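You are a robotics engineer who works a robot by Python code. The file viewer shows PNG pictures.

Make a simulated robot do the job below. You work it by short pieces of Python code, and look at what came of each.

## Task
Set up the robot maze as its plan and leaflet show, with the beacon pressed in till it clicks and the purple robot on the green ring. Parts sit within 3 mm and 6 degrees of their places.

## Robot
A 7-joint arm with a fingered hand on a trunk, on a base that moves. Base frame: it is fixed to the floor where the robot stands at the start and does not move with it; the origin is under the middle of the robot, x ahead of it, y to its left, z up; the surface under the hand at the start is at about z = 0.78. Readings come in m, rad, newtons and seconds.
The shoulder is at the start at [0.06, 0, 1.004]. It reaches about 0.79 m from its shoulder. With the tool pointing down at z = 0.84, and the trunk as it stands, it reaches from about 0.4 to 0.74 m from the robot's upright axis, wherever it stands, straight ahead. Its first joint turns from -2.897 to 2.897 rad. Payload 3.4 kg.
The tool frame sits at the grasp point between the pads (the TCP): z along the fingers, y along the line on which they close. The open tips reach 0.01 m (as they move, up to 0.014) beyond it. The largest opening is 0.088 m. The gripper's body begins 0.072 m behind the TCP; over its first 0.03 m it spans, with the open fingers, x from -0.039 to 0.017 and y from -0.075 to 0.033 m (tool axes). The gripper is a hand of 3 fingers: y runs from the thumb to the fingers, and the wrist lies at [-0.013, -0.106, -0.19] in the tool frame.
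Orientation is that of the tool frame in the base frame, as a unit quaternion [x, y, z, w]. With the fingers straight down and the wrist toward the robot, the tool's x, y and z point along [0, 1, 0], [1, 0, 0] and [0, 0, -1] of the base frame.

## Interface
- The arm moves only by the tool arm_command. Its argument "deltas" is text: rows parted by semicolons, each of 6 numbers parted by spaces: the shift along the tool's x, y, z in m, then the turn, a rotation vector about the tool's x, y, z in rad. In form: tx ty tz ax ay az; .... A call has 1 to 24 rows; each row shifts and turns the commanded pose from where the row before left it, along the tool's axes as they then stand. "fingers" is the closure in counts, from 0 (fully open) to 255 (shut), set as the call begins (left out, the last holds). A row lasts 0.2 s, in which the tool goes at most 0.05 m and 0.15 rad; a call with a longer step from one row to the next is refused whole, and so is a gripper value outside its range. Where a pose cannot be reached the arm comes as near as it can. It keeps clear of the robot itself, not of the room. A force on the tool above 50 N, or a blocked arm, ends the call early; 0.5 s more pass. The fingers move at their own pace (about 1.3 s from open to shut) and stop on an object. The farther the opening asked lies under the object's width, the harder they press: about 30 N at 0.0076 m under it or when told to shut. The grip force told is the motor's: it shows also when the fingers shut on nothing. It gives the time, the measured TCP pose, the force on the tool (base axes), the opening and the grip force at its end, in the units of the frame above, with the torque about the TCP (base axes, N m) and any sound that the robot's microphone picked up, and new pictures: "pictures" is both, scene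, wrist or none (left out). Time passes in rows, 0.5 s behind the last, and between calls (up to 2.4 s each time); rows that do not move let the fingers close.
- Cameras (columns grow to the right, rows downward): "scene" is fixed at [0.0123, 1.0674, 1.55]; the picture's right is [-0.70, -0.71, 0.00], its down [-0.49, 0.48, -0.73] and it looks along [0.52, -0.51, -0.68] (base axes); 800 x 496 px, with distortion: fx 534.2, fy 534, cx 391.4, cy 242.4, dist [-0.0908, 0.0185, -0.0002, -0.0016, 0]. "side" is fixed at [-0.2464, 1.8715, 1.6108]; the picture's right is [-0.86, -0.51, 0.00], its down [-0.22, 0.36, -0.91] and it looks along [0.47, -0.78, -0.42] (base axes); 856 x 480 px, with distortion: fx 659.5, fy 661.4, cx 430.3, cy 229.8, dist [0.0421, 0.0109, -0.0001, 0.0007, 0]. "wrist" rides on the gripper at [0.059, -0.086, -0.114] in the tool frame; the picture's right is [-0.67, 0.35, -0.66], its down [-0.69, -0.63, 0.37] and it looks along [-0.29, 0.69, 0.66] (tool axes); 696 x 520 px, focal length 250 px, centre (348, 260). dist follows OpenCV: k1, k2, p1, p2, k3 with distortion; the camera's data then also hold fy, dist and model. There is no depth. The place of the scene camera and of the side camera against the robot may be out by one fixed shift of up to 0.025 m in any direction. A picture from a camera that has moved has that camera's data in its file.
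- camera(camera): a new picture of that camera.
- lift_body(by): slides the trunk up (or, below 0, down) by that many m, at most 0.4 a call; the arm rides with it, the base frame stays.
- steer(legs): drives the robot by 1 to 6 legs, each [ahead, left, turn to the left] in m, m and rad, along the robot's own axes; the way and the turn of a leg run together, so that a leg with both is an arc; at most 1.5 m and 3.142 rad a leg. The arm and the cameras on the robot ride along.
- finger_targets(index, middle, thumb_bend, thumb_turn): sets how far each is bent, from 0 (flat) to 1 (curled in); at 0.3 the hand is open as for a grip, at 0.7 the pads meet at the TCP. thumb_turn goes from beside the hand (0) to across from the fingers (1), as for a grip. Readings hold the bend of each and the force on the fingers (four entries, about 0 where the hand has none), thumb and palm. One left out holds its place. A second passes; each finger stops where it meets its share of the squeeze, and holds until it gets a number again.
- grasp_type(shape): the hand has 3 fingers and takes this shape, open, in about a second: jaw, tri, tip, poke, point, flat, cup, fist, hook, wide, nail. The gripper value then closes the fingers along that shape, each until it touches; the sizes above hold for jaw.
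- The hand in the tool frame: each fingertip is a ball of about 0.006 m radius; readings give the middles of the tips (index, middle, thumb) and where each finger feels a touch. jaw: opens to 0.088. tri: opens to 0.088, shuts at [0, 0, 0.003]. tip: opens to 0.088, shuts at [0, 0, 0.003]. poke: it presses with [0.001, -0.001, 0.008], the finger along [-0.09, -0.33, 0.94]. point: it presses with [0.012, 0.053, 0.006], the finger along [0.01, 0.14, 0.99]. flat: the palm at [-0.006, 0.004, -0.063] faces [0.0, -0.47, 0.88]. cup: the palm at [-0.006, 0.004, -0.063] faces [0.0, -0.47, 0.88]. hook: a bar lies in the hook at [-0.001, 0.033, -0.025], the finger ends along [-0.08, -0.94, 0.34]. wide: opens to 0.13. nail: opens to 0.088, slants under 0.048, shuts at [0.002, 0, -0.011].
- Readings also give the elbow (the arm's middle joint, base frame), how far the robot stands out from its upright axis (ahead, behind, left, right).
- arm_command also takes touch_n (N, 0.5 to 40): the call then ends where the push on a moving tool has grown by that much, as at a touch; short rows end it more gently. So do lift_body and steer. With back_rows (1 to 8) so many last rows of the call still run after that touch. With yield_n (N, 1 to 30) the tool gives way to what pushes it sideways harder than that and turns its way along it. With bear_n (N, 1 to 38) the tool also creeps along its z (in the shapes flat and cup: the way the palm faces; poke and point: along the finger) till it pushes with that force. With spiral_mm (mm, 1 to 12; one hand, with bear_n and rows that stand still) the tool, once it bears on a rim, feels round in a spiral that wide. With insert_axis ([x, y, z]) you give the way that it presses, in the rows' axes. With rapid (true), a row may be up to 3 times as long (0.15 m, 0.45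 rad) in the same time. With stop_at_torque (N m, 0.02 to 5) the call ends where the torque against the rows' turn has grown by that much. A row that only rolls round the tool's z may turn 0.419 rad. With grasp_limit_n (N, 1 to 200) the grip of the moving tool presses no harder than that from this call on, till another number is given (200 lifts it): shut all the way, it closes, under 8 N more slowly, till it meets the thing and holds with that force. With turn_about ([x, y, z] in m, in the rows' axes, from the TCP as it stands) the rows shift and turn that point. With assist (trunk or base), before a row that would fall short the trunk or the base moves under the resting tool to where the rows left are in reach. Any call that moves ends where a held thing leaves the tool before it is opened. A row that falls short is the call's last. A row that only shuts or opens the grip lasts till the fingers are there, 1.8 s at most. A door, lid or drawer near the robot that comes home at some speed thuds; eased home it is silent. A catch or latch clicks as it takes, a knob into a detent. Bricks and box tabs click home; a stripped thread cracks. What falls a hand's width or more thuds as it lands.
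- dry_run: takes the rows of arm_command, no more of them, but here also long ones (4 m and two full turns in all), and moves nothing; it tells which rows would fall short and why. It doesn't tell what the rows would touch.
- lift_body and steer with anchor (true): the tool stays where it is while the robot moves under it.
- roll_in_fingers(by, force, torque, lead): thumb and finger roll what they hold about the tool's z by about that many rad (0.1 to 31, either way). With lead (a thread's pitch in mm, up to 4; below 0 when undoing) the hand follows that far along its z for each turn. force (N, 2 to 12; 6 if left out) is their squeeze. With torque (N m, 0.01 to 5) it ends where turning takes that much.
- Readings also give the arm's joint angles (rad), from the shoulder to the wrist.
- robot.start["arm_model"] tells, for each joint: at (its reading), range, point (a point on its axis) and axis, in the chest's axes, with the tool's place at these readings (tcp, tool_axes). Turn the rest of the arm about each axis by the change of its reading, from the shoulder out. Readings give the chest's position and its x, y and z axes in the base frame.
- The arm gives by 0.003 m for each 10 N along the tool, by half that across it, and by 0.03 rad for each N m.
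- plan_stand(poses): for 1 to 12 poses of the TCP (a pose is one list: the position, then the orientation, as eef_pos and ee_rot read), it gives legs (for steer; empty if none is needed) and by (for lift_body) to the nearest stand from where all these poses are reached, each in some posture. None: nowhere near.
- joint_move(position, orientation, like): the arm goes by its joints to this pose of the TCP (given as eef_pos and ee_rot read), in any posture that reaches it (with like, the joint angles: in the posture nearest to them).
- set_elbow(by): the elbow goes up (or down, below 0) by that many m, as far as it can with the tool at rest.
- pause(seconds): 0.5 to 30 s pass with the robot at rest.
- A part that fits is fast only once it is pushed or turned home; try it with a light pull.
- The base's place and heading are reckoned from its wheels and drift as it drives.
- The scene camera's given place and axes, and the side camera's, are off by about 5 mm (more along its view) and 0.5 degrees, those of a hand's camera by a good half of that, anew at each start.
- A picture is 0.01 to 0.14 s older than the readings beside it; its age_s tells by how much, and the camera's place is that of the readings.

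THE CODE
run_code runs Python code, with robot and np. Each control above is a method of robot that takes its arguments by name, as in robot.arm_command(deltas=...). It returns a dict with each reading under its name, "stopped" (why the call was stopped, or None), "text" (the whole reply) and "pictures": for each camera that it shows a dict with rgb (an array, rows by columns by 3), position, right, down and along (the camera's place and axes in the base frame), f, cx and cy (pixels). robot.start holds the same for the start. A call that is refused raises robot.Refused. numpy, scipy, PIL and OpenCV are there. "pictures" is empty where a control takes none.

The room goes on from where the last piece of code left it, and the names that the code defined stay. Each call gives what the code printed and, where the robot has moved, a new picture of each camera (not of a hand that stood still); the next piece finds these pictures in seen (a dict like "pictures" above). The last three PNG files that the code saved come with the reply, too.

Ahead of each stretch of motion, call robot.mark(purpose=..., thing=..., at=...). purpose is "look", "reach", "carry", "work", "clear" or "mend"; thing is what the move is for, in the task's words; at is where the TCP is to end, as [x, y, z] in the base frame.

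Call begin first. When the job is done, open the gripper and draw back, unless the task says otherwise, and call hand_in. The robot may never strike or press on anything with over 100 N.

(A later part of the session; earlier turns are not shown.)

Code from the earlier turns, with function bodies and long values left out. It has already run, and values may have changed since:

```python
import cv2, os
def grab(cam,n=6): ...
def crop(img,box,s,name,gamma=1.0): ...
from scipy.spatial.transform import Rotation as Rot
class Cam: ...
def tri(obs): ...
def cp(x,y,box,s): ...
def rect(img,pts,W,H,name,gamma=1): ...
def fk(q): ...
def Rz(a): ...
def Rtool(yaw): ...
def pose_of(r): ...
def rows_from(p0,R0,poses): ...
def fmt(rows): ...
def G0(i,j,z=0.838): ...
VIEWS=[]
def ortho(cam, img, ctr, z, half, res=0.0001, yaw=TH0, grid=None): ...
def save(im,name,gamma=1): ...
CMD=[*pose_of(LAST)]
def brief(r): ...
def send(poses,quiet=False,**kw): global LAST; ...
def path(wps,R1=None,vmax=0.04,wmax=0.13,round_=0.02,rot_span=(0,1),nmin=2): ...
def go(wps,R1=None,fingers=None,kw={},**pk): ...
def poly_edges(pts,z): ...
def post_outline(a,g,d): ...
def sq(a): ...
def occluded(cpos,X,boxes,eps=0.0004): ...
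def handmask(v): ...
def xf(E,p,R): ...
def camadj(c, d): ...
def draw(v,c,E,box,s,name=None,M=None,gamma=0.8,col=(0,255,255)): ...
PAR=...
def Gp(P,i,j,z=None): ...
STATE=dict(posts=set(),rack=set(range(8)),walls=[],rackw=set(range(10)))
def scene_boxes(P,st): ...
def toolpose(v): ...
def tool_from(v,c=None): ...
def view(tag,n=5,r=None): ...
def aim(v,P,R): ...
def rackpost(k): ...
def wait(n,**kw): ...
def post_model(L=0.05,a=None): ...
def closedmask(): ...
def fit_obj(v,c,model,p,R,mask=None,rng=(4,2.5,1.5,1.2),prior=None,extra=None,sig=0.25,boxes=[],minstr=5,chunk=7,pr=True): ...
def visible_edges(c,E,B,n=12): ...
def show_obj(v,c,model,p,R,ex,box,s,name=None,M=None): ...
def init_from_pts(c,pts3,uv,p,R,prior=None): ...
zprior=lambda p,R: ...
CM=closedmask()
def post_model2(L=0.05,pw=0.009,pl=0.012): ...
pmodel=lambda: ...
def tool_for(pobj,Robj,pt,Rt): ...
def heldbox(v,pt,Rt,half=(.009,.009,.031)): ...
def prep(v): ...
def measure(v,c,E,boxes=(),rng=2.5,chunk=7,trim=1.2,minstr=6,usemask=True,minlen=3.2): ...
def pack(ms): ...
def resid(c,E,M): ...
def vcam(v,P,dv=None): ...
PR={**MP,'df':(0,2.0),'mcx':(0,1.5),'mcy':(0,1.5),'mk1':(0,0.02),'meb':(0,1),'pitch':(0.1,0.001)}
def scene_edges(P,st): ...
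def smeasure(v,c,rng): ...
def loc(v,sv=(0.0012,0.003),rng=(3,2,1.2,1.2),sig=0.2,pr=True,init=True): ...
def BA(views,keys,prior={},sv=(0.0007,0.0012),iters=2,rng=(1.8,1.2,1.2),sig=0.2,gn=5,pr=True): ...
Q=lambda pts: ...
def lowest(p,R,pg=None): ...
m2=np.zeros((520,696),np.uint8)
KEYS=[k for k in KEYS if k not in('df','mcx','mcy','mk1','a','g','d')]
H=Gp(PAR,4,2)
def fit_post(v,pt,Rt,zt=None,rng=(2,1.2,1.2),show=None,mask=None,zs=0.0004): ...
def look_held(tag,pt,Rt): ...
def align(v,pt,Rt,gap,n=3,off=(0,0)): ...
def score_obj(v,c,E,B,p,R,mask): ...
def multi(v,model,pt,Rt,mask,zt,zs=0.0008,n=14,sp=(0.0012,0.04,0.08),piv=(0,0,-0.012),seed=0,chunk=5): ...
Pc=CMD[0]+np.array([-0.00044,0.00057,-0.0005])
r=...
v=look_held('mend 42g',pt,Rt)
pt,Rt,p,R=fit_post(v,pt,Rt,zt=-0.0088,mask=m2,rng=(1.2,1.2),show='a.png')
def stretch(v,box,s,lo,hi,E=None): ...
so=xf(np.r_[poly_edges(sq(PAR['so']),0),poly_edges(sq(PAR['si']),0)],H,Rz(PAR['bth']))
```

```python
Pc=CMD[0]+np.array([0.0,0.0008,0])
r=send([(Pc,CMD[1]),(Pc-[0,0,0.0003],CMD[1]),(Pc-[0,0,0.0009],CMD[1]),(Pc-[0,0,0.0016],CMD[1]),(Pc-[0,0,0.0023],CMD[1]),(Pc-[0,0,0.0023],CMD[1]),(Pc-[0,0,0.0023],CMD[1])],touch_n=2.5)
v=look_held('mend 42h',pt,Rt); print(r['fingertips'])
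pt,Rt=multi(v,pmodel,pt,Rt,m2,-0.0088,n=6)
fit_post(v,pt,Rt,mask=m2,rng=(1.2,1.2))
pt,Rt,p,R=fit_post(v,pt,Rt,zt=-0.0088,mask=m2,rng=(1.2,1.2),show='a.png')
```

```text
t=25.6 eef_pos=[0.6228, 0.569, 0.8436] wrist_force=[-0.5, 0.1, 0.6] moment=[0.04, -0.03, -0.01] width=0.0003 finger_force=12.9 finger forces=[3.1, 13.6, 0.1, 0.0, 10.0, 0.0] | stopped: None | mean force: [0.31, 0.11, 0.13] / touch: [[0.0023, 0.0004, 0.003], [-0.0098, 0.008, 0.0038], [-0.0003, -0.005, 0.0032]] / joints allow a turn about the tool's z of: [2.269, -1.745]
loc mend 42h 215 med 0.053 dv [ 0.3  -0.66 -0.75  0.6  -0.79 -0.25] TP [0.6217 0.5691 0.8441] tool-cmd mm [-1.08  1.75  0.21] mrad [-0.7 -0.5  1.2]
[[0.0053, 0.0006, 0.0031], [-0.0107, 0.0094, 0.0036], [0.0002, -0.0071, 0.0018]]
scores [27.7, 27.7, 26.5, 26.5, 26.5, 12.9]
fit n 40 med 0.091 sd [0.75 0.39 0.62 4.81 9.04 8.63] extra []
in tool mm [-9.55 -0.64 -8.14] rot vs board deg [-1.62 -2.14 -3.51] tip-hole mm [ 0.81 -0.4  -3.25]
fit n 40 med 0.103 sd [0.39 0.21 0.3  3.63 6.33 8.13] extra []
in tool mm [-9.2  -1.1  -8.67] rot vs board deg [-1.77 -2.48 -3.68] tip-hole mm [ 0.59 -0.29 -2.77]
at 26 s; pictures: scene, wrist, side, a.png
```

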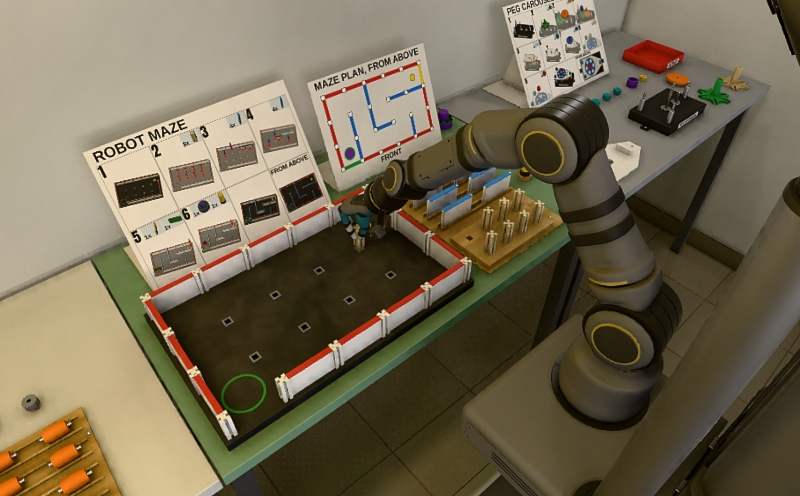

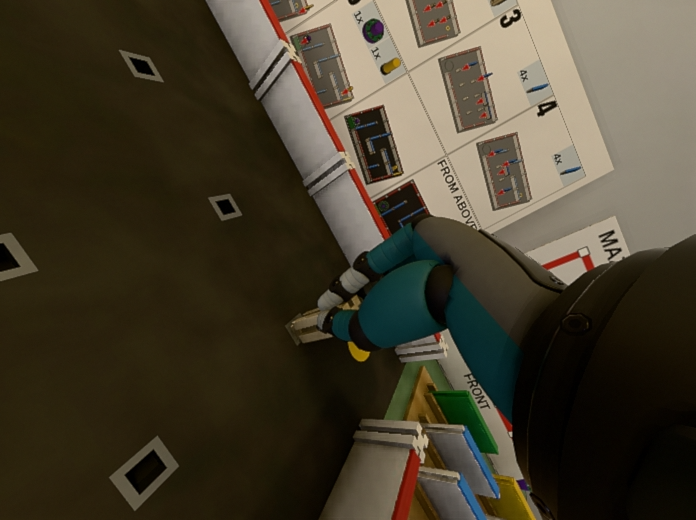

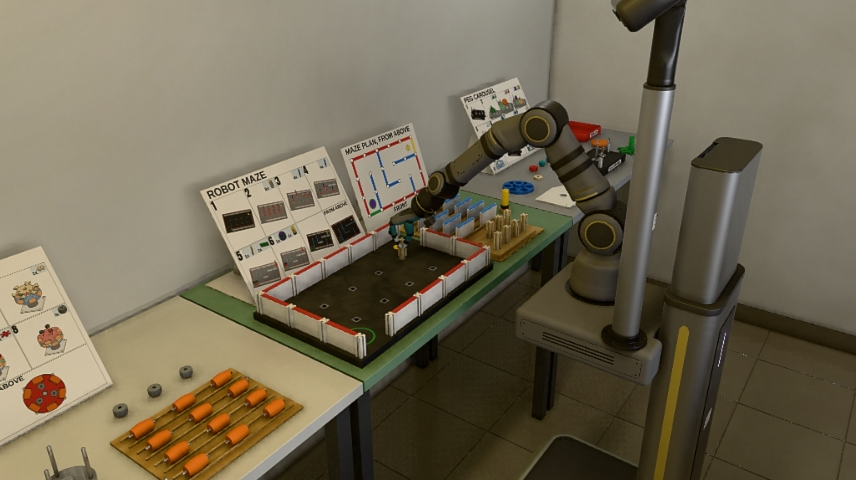

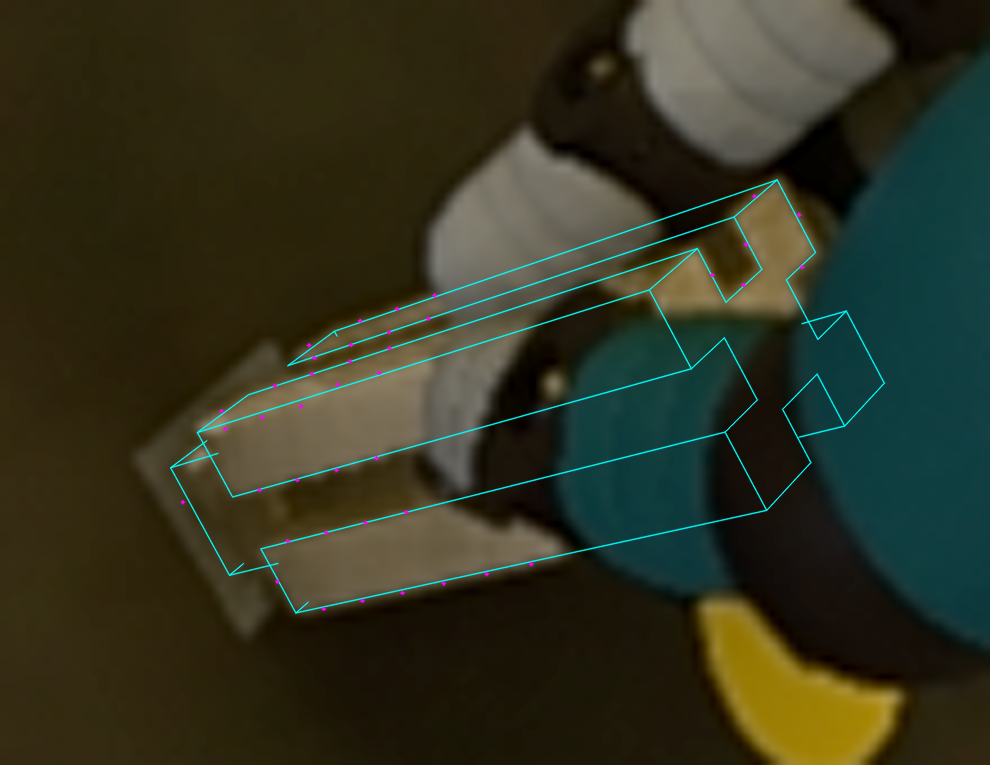

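```python
P1=CMD[0].copy(); R1=Rz(0.04)@CMD[1]
ps=[(P1+np.array([0.0015,-0.0012,0])*min(1,d/0.003)-[0,0,d],R1 if d>0.002 else Rz(0.02)@CMD[1]) for d in (0.0012,0.003,0.005,0.0065,0.0075,0.0082,0.0082,0.0082)]
r=send(ps,touch_n=3)
v=look_held('mend 42i',pt,Rt); print(r['fingertips'])
pt,Rt=multi(v,pmodel,pt,Rt,m2,-0.0088,n=6)
pt,Rt,p,R=fit_post(v,pt,Rt,mask=m2,rng=(1.2,1.2),show='a.png')
```

```text
t=27.4 eef_pos=[0.6231, 0.568, 0.8373] wrist_force=[-0.7, 1.2, 0.0] moment=[0.01, 0.02, 0.03] width=0.0 finger_force=13.1 finger forces=[3.5, 13.2, 0.0, 0.0, 10.2, 0.0] | stopped: None | mean force: [-0.47, 0.42, 1.01] / touch: [[0.0016, 0.0003, 0.003], [-0.0102, 0.0081, 0.004], [-0.0013, -0.0062, 0.0034]] / joints allow a turn about the tool's z of: [2.443, -1.745]
loc mend 42i 221 med 0.062 dv [ 0.08 -1.    0.61 -0.62 -0.52 -0.69] TP [0.6224 0.5668 0.8367] tool-cmd mm [-1.91  0.72  1.02] mrad [-1.3  0.1  1.8]
[[0.0053, 0.0006, 0.0031], [-0.0107, 0.0094, 0.0036], [0.0002, -0.0071, 0.0018]]
scores [28.4, 28.3, 21.5, 20.7, 14.8, 6.1]
fit n 44 med 0.076 sd [0.7  0.34 0.58 4.86 8.82 7.95] extra []
in tool mm [-10.18  -0.55  -7.82] rot vs board deg [ 1.05 -0.9  -2.08] tip-hole mm [  0.9   -0.36 -10.92]
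at 27 s; pictures: scene, wrist, side, a.png
```

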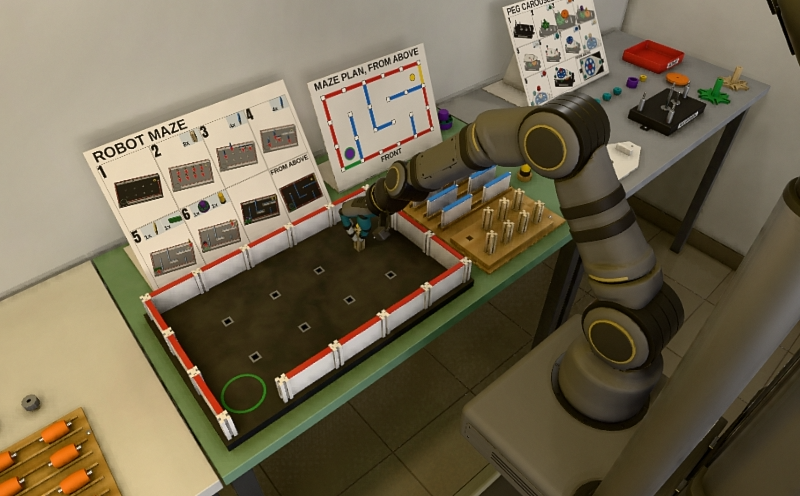

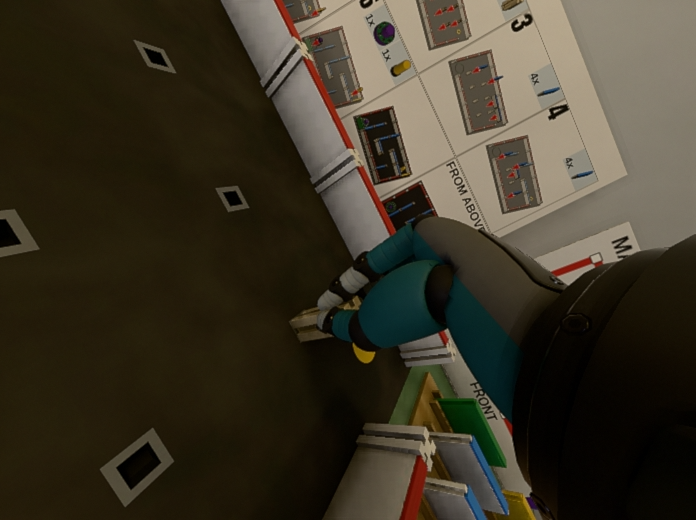

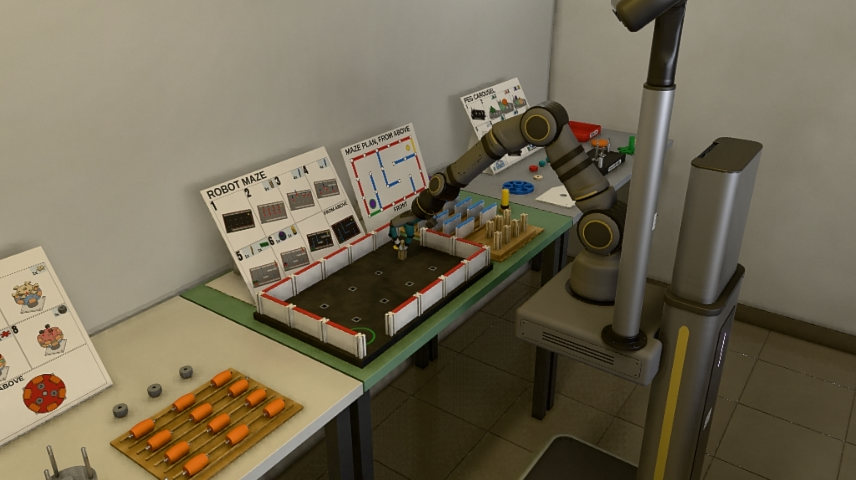

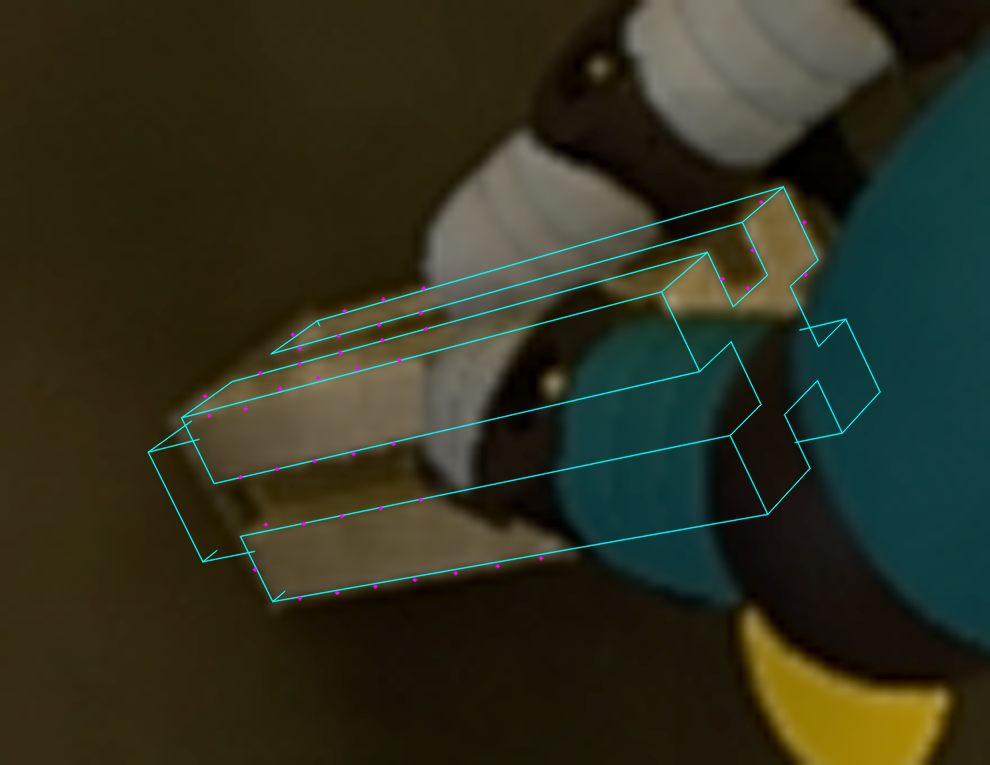

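```python
robot.mark(purpose='clear',thing='first post',at=[0.62,0.56,0.91])
P1=CMD[0].copy()
ps=[(P1,CMD[1])]*3+path([P1+[0,0,0.05],np.array([0.58,0.50,0.915])],Rtool(-0.085),rot_span=(0.3,1),vmax=0.035)
r=send(ps,fingers=140)
STATE['posts'].add((4,2))
v=view('clear 42'); loc(v)
r=robot.grasp_type(shape='tip'); LAST=r; print(r['text'])
v=view('tip open'); loc(v)
c=vcam(v,PAR)
def placed_post(v,ij,show=None):
    c=vcam(v,PAR); G=Gp(PAR,*ij,PAR['zt'])
    p,R,_,M=fit_obj(v,c,lambda:post_model(),G,Rz(PAR['bth']),rng=(2,1.2,1.2),prior=lambda p,R:[(p[2]-PAR['zt'])/0.002],chunk=5,pr=False)
    print('post',ij,'n',len(M['k']),'top off mm',np.round((p-G)*1e3,2),'rot',np.round(np.degrees(Rot.from_matrix(R@Rz(PAR['bth']).T).as_rotvec()),2))
    return p,R
p,R=placed_post(v,(4,2))
show_obj(v,c,lambda:post_model(),p,R,[],(120,130,460,430),4,'a.png')
```

```text
t=31.3 eef_pos=[0.579, 0.4985, 0.9147] wrist_force=[0.2, 0.0, 0.0] moment=[-0.03, -0.03, -0.04] width=0.0385 finger_force=0.0 finger forces=[0.0, 0.0, 0.1, 0.0, 0.0, 0.0] | stopped: None | joints allow a turn about the tool's z of: [0.0, -2.269]
loc clear 42 205 med 0.062 dv [ 0.4   1.46 -0.37  0.33  0.74  0.74] TP [0.578  0.4978 0.9138] tool-cmd mm [-1.96 -2.22 -1.23] mrad [-0.1  0.3  5.6]
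t: 32.2
eef_pos: [0.5791, 0.4984, 0.9146]
ee_rot: [0.734, 0.679, -0.001, 0.0]
wrist_force: [-0.5, -0.2, -0.6]
moment: [-0.02, -0.02, -0.01]
width: 0.0799
finger_force: 0.1
shape: tip
bend: [0.32, 0.9, 0.34, 0.97]
finger forces: [0.0, 0.0, 0.1, 0.0, 0.0, 0.1]
fingertips: [[0.0011, 0.0471, 0.0033], [-0.008, -0.0037, -0.0364], [-0.0005, -0.0495, 0.0009]]
joint angles: [-0.333, 0.272, -0.408, 1.908, 0.368, 0.356, -0.339]
elbow: [0.2005, 0.5503, 1.2475]
trunk travel left (down, up): [-0.478, 0.112]
robot x, y, heading: [0.0429, 0.5421, -0.086]
stands out: [0.595, 0.245, 0.269, 0.263]
chest position: [0.0398, 0.5444, 1.0052]
chest axes: [[0.9962, -0.0876, 0.0002], [0.0876, 0.9962, -0.0006], [-0.0002, 0.0006, 1.0]]
loc tip open 203 med 0.062 dv [ 0.47  1.44 -0.37  0.06  0.95  0.62] TP [0.5782 0.4976 0.9138] tool-cmd mm [-1.82 -2.39 -1.22] mrad [-1.5  0.6  6.1]
post (4, 2) n 65 top off mm [ 0.17 -0.26 -0.29] rot [ 0.07  0.39 -0.03]
at 33 s; pictures: scene, wrist, side, a.png
```

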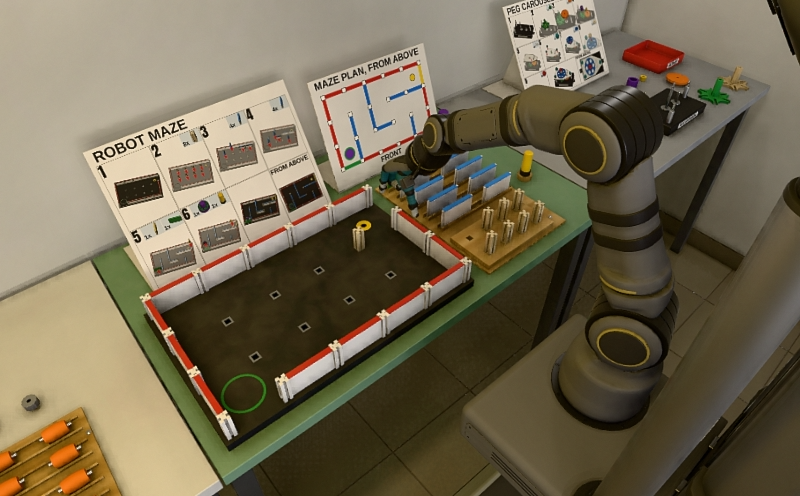

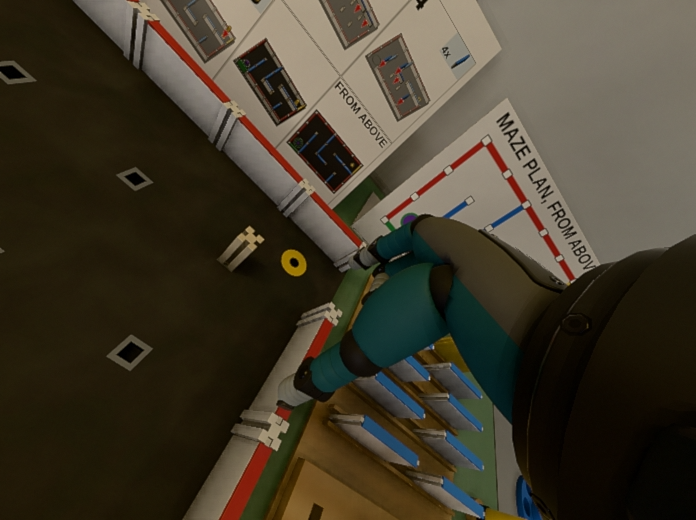

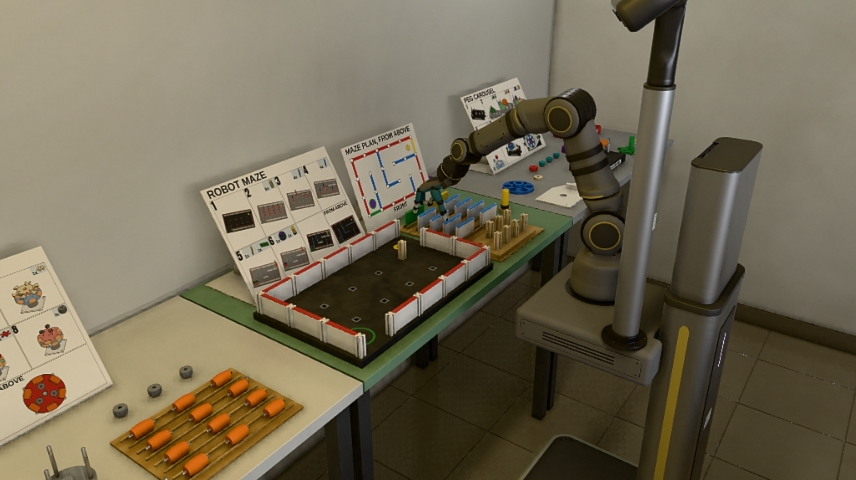

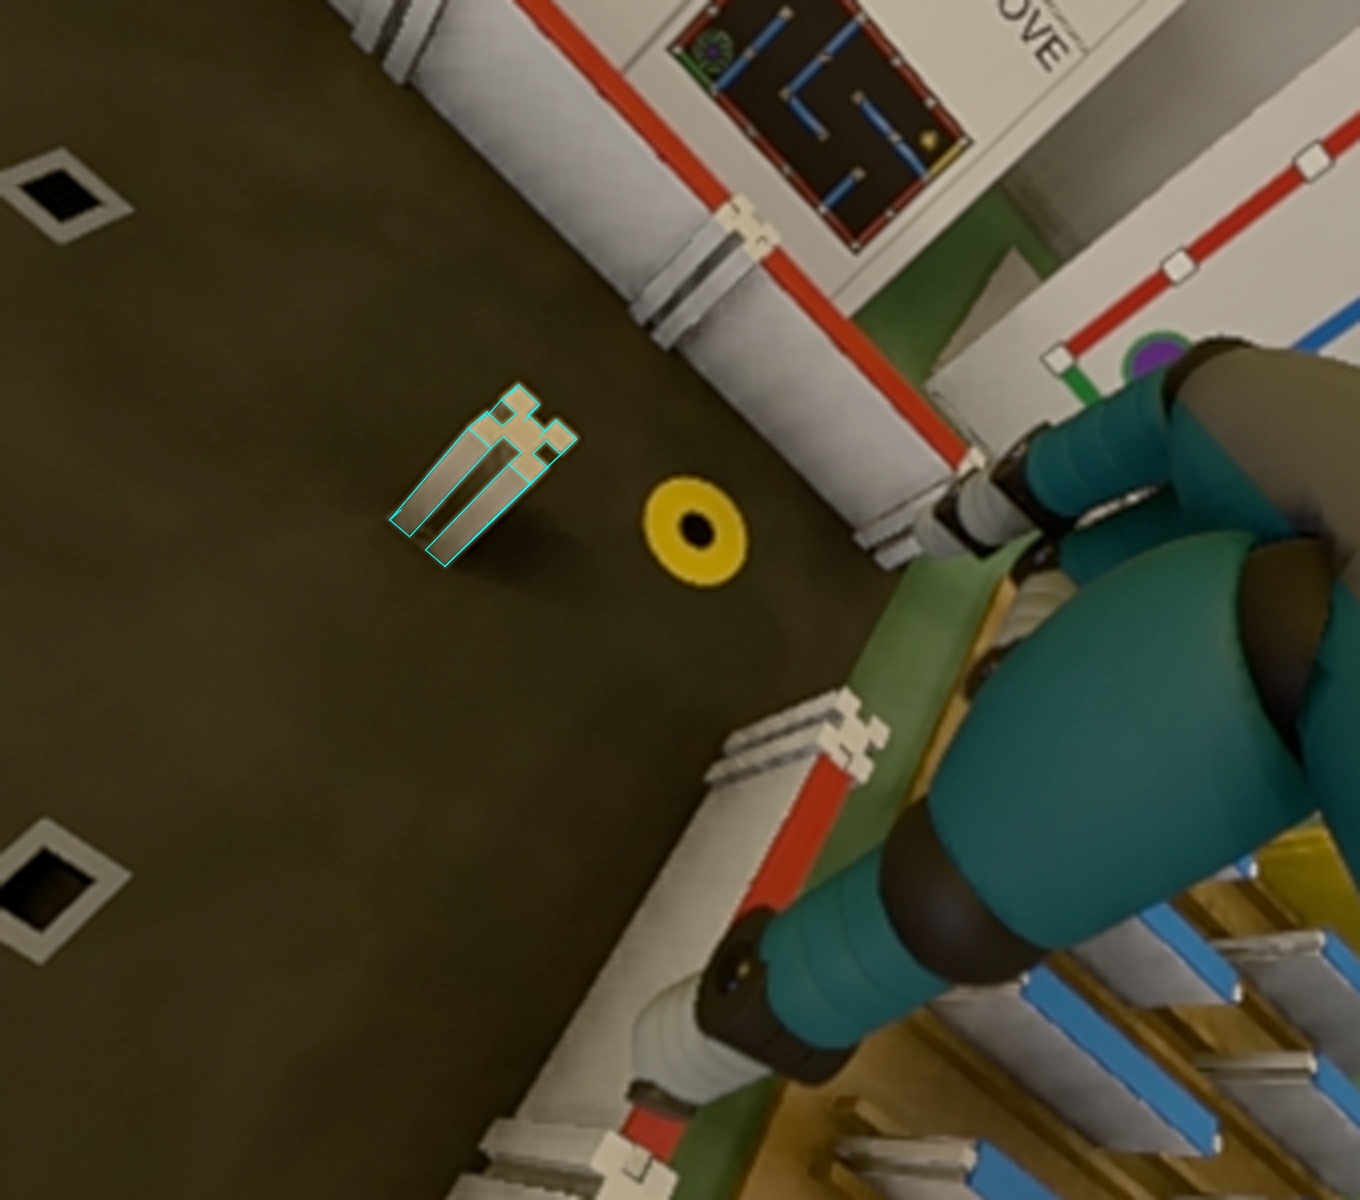

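```python
sel=[VIEWS[i] for i in (0,1,2,4,5,7,10,12,14,16)]
BA(sel,KEYS,PR,iters=2,rng=(1.2,))
v=VIEWS[-1]; loc(v)
w=VIEWS[4]; w['TP'],w['TR']=tool_from(w); H=Gp(PAR,4,2)
fit_post(w,np.array([-4.4,-2.6,-9.9])*1e-3,w['TR'].T@Rot.from_rotvec(np.radians([1.1,-.8,-2.1])).as_matrix()@Rz(PAR['bth']))
Rg=Rtool(PAR['bth'])
for k in range(1,8):
    print(k,robot.dry_run(deltas=fmt(rows_from(CMD[0],CMD[1],[(rackpost(k)+[0,0,0.07],Rg),(rackpost(k)-[0,0,0.01],Rg)])))['text'][:150])
```

```text
stand1 350 med 0.074 dv [ 0.25  0.04  0.19 -0.9  -0.5   1.14] tool-cmd 
hover r0 341 med 0.053 dv [-0.1   0.69 -0.18  0.06  0.07 -0.55] tool-cmd [-0.77 -0.94  0.93]
at r0 312 med 0.063 dv [ 0.97  0.37 -0.03  0.31 -0.04 -0.29] tool-cmd [-2.48  0.21  1.1 ]
hover 42 221 med 0.034 dv [-0.59 -0.88  0.33  0.99  0.38 -0.26] tool-cmd [-0.45  0.11  0.71]
near 42 200 med 0.041 dv [-0.36 -0.94  0.5   0.76  0.17  0.52] tool-cmd [-1.51  0.45 -0.3 ]
mend 42 218 med 0.041 dv [-0.76  0.29 -0.32 -1.46  0.64 -1.11] tool-cmd [-0.59  1.14 -0.41]
mend 42d 244 med 0.045 dv [ 0.5  -0.62  0.29 -0.3  -0.43 -0.68] tool-cmd [-1.34  1.09 -1.43]
mend 42f 213 med 0.049 dv [-0.04  0.24  0.45 -0.29 -0.66  0.37] tool-cmd [-0.52  1.   -0.63]
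mend 42h 215 med 0.047 dv [ 0.17 -0.46 -0.67  0.62 -0.53  0.04] tool-cmd [-1.15  1.62  0.02]
clear 42 205 med 0.063 dv [ 0.17  1.11 -0.39  0.11  0.8   0.84] tool-cmd [-1.82 -1.86 -1.25]
bx=0.5260(0.0010) by=0.5672(0.0010) bth=-0.0820(0.0022) zb=0.7964(0.0018) zt=0.8463(0.0018) zw=0.8460(0.0018) zr=0.8462(0.0018) so=0.0170(0.0000) si=0.0107(0.0000) wt=0.0099(0.0000) m0=0.0016(0.0015) m1=-0.0013(0.0010) m2=0.0014(0.0015) m3=-0.0018(0.0015) m4=-0.0019(0.0009) m5=0.0005(0.0014) meb=0.4229(0.0159) cap=0.0024(0.0000)
loc tip open 203 med 0.058 dv [ 0.22  1.13 -0.39 -0.02  1.12  0.77] TP [0.5783 0.498  0.9138] tool-cmd mm [-1.7  -2.02 -1.24] mrad [-1.5  0.5  5.9]
fit n 51 med 0.078 sd [0.58 0.44 0.72 3.88 5.24 8.3 ] extra []
in tool mm [-4.7  -0.72 -9.86] rot vs board deg [ 1.11 -0.75 -1.94] tip-hole mm [-2.68 -0.94 26.23]
1 every row is in reach
fingertips at the last pose, as now bent (base frame): [[0.529, 0.322, 0.833], [0.477, 0.318, 0.876], [0.431, 0.329, 0.835]]
2 every row is in reach
fingertips at the last pose, as now bent (base frame): [[0.525, 0.272, 0.833], [0.473, 0.268, 0.876], [0.427, 0.28, 0.835]]
3 every row is in reach
fingertips at the last pose, as now bent (base frame): [[0.52, 0.222, 0.833], [0.469, 0.218, 0.876], [0.423, 0.23, 0.835]]
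4 every row is in reach
fingertips at the last pose, as now bent (base frame): [[0.478, 0.376, 0.833], [0.426, 0.372, 0.876], [0.38, 0.384, 0.835]]
5 every row is in reach
fingertips at the last pose, as now bent (base frame): [[0.474, 0.326, 0.833], [0.422, 0.322, 0.876], [0.376, 0.334, 0.835]]
6 every row is in reach
fingertips at the last pose, as now bent (base frame): [[0.47, 0.276, 0.833], [0.418, 0.272, 0.876], [0.372, 0.284, 0.835]]
7 every row is in reach
fingertips at the last pose, as now bent (base frame): [[0.466, 0.226, 0.833], [0.414, 0.222, 0.876], [0.368, 0.234, 0.835]]
at 35 s; pictures: scene, wrist, side
```

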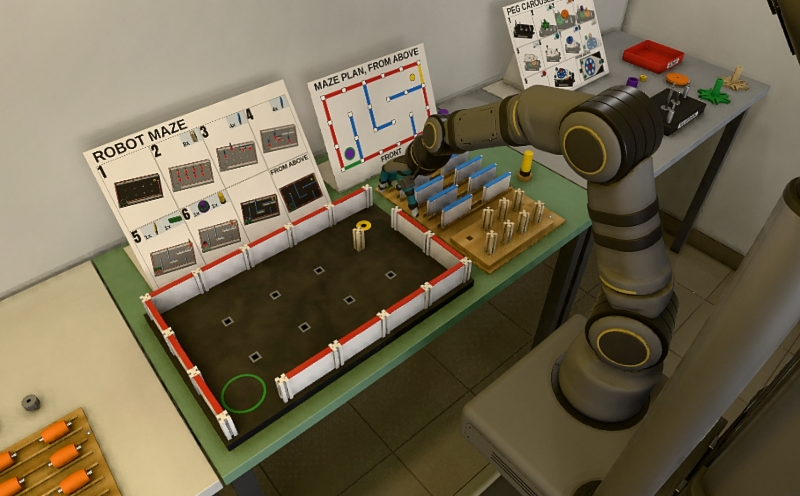

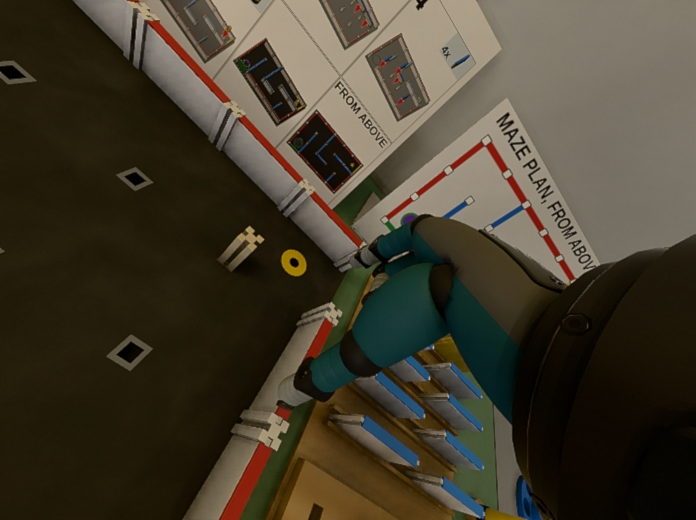

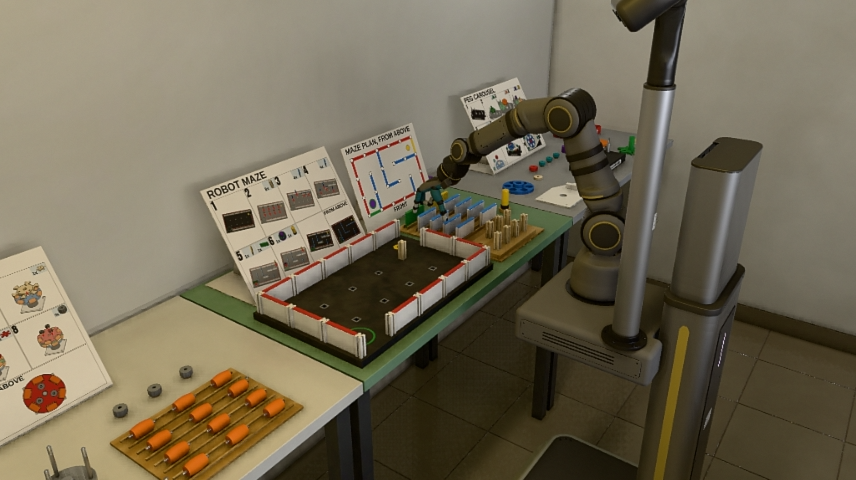

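```python
k=4; v=VIEWS[-1]
Pg=rackpost(k)+np.array([0,0,-0.009])
robot.mark(purpose='reach',thing='second post',at=Pg.tolist())
Pc=Pg+np.array([0.0015,0,0.022])
r=go([Pc+[0,0,0.045],Pc],Rtool(PAR['bth']),fingers=165,round_=0.035)
v=view('above r4'); loc(v); print(r['fingertips'],r['joint angles'])
def tipcircles(v,rad=0.006):
    c=vcam(v,PAR); E=[]
    for ft in v['r']['fingertips']:
        X=v['TP']+v['TR']@np.array(ft); d=X-c.pos; d/=np.linalg.norm(d); e1=np.cross(d,[0,0,1]); e1/=np.linalg.norm(e1); e2=np.cross(d,e1)
        pts=np.array([X+rad*(np.cos(t)*e1+np.sin(t)*e2) for t in np.linspace(0,6.283,25)]); E+=list(np.stack([pts[:-1],pts[1:]],1))
    return np.array(E)
draw(v,vcam(v,PAR),np.r_[tipcircles(v),scene_edges(PAR,STATE)[0]],(260,240,400,380),8,'a.png')
```

```text
t=37.3 eef_pos=[0.4308, 0.3787, 0.8587] wrist_force=[-0.6, 0.5, 0.2] moment=[-0.02, 0.04, -0.01] width=0.0307 finger_force=0.1 finger forces=[0.0, 0.0, 0.0, 0.0, 0.0, 0.1] | stopped: None | joints allow a turn about the tool's z of: [0.175, -3.491]
loc above r4 247 med 0.068 dv [-0.89  0.61 -0.45 -0.23 -0.71 -0.86] TP [0.4298 0.38   0.8586] tool-cmd mm [-1.93  0.38 -0.59] mrad [-1.1  1.2  3.2]
[[0.0006, 0.0214, 0.0032], [-0.0071, -0.0029, -0.0401], [0.0007, -0.0217, 0.0026]] [0.031, 0.068, -0.513, 2.375, 1.222, 0.372, -1.639]
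at 37 s; pictures: scene, wrist, side, a.png
```

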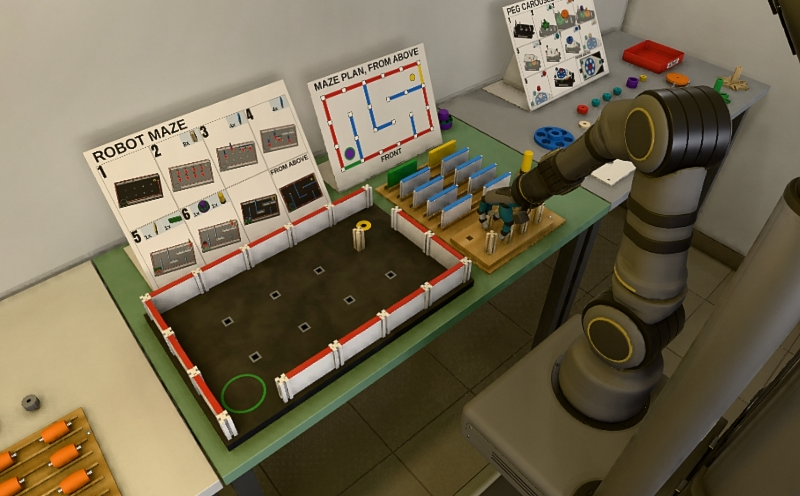

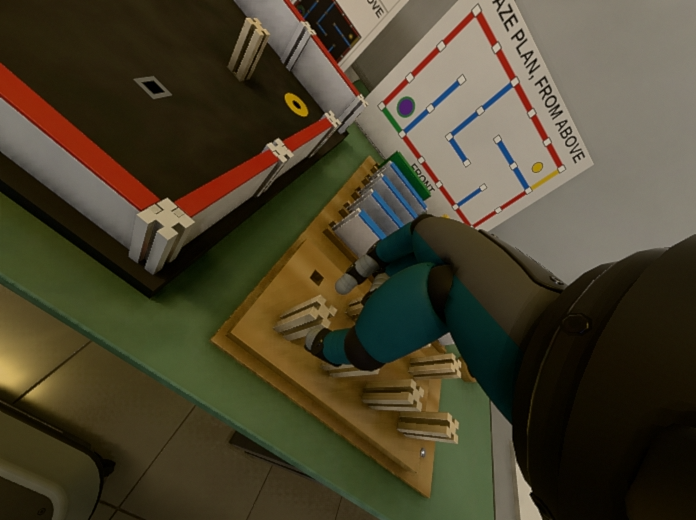

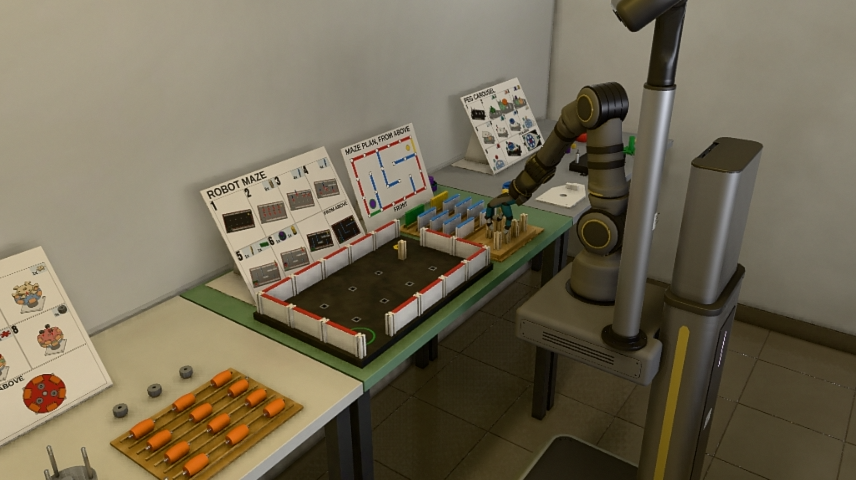

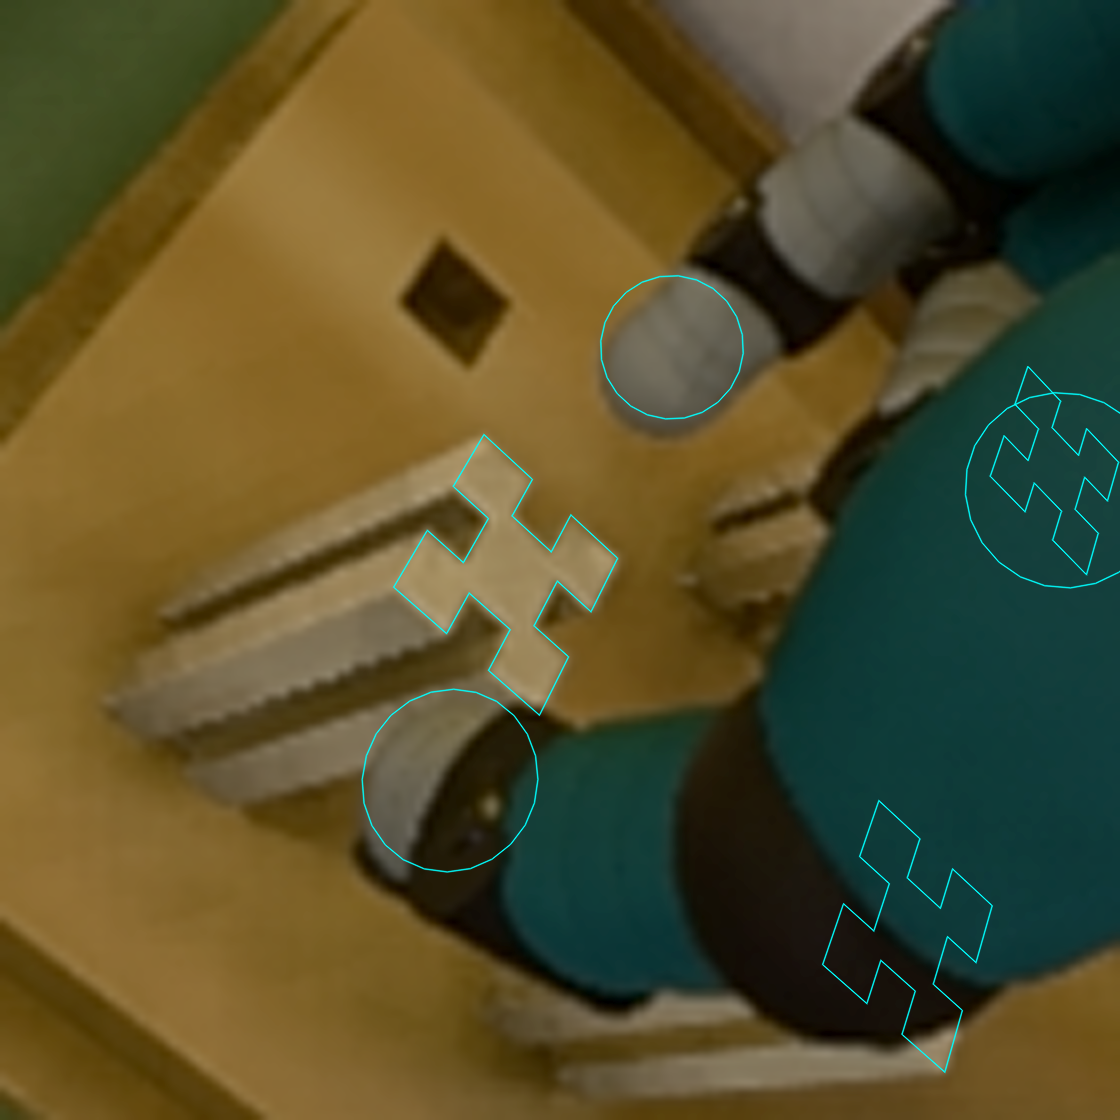

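```python
GOFF=np.array([-0.0005,-0.0007,-0.009])
Rg=Rtool(PAR['rt%d'%k]); Pg=rackpost(k)-Rg@GOFF
Pc,Rc=aim(v,Pg,Rg)
r=go([Pc],Rc,vmax=0.012)
v=view('at r4'); loc(v); print('post in tool',v['TR'].T@(rackpost(k)-v['TP'])*1e3)
```

```text
t=38.3 eef_pos=[0.4324, 0.3795, 0.8373] wrist_force=[-0.2, 0.2, 0.2] moment=[0.0, 0.01, 0.0] width=0.0311 finger_force=0.2 finger forces=[0.0, 0.1, 0.0, 0.0, 0.0, 0.0] | stopped: None | joints allow a turn about the tool's z of: [0.349, -3.491]
loc at r4 244 med 0.064 dv [-0.94 -1.49  1.03 -0.48  1.82 -0.3 ] TP [0.4324 0.379  0.837 ] tool-cmd mm [-0.56 -0.66 -0.75] mrad [-2.   2.3  6.1]
post in tool [ 0.4243 -2.1555 -9.1583]
at 38 s; pictures: scene, wrist, side
```

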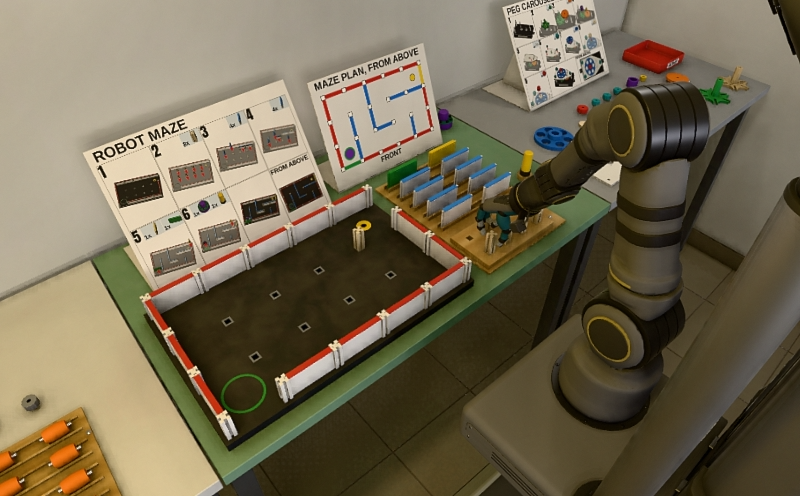

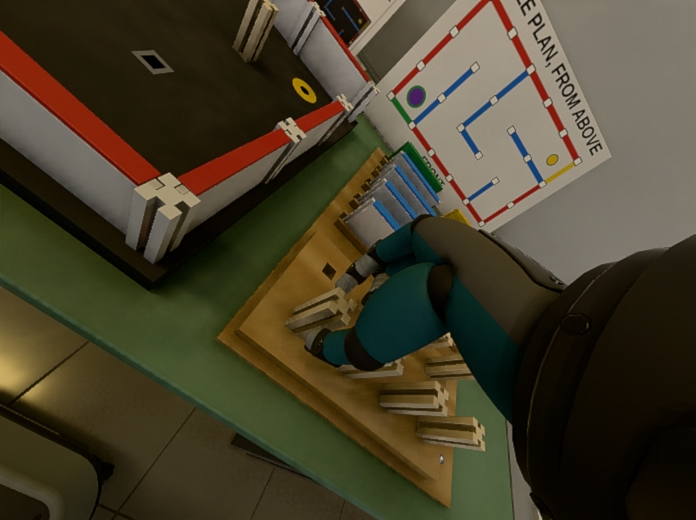

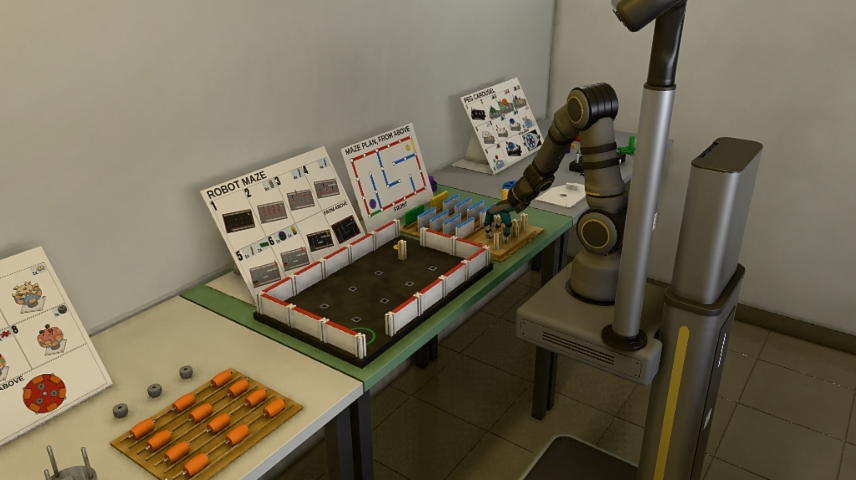

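```python
Pc=CMD[0]+np.array([-0.001,0.0006,0])
r=send([(Pc,CMD[1])]*4,fingers=255,grasp_limit_n=15)
STATE['rack'].discard(k)
v=look_held('grip r4',GOFF,v['TR'].T@Rz(PAR['bth'])); print(r['fingertips'])
H=rackpost(k)-[0,0,0.05]
pt,Rt=multi(v,lambda:post_model(),GOFF,v['TR'].T@Rz(PAR['bth']),CM,-0.0092,n=6)
pt,Rt,p,R=fit_post(v,pt,Rt,zt=-0.0092,rng=(1.2,1.2),show='a.png')
```

```text
t=39.7 eef_pos=[0.4324, 0.3789, 0.837] wrist_force=[0.8, 0.2, 0.8] moment=[0.0, 0.04, 0.03] width=0.0108 finger_force=15.2 finger forces=[13.3, 0.1, 0.1, 0.1, 11.1, 0.0] | stopped: None | mean force: [0.03, 0.09, -0.07] / touch: [[0.0002, 0.0076, 0.0018], -, [-0.0002, -0.0052, 0.002]] / joints allow a turn about the tool's z of: [0.349, -3.491]
loc grip r4 229 med 0.058 dv [ 0.65 -0.86  0.38 -1.27  0.45  1.93] TP [0.4314 0.38   0.8368] tool-cmd mm [-0.53 -0.22 -0.94] mrad [-2.4  1.8  5.6]
[[0.0015, 0.0083, 0.002], [-0.0077, -0.0022, -0.042], [0.0014, -0.0083, 0.0015]]
scores [33.4, 33.4, 33.4, 24.9, 10.0, 7.8]
fit n 56 med 0.110 sd [0.27 0.21 0.34 4.52 5.76 7.29] extra []
in tool mm [-1.82  1.64 -9.41] rot vs board deg [-0.13  1.76 -4.21] tip-hole mm [ 0.79 -1.56 -9.91]
at 40 s; pictures: scene, wrist, side, a.png
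```

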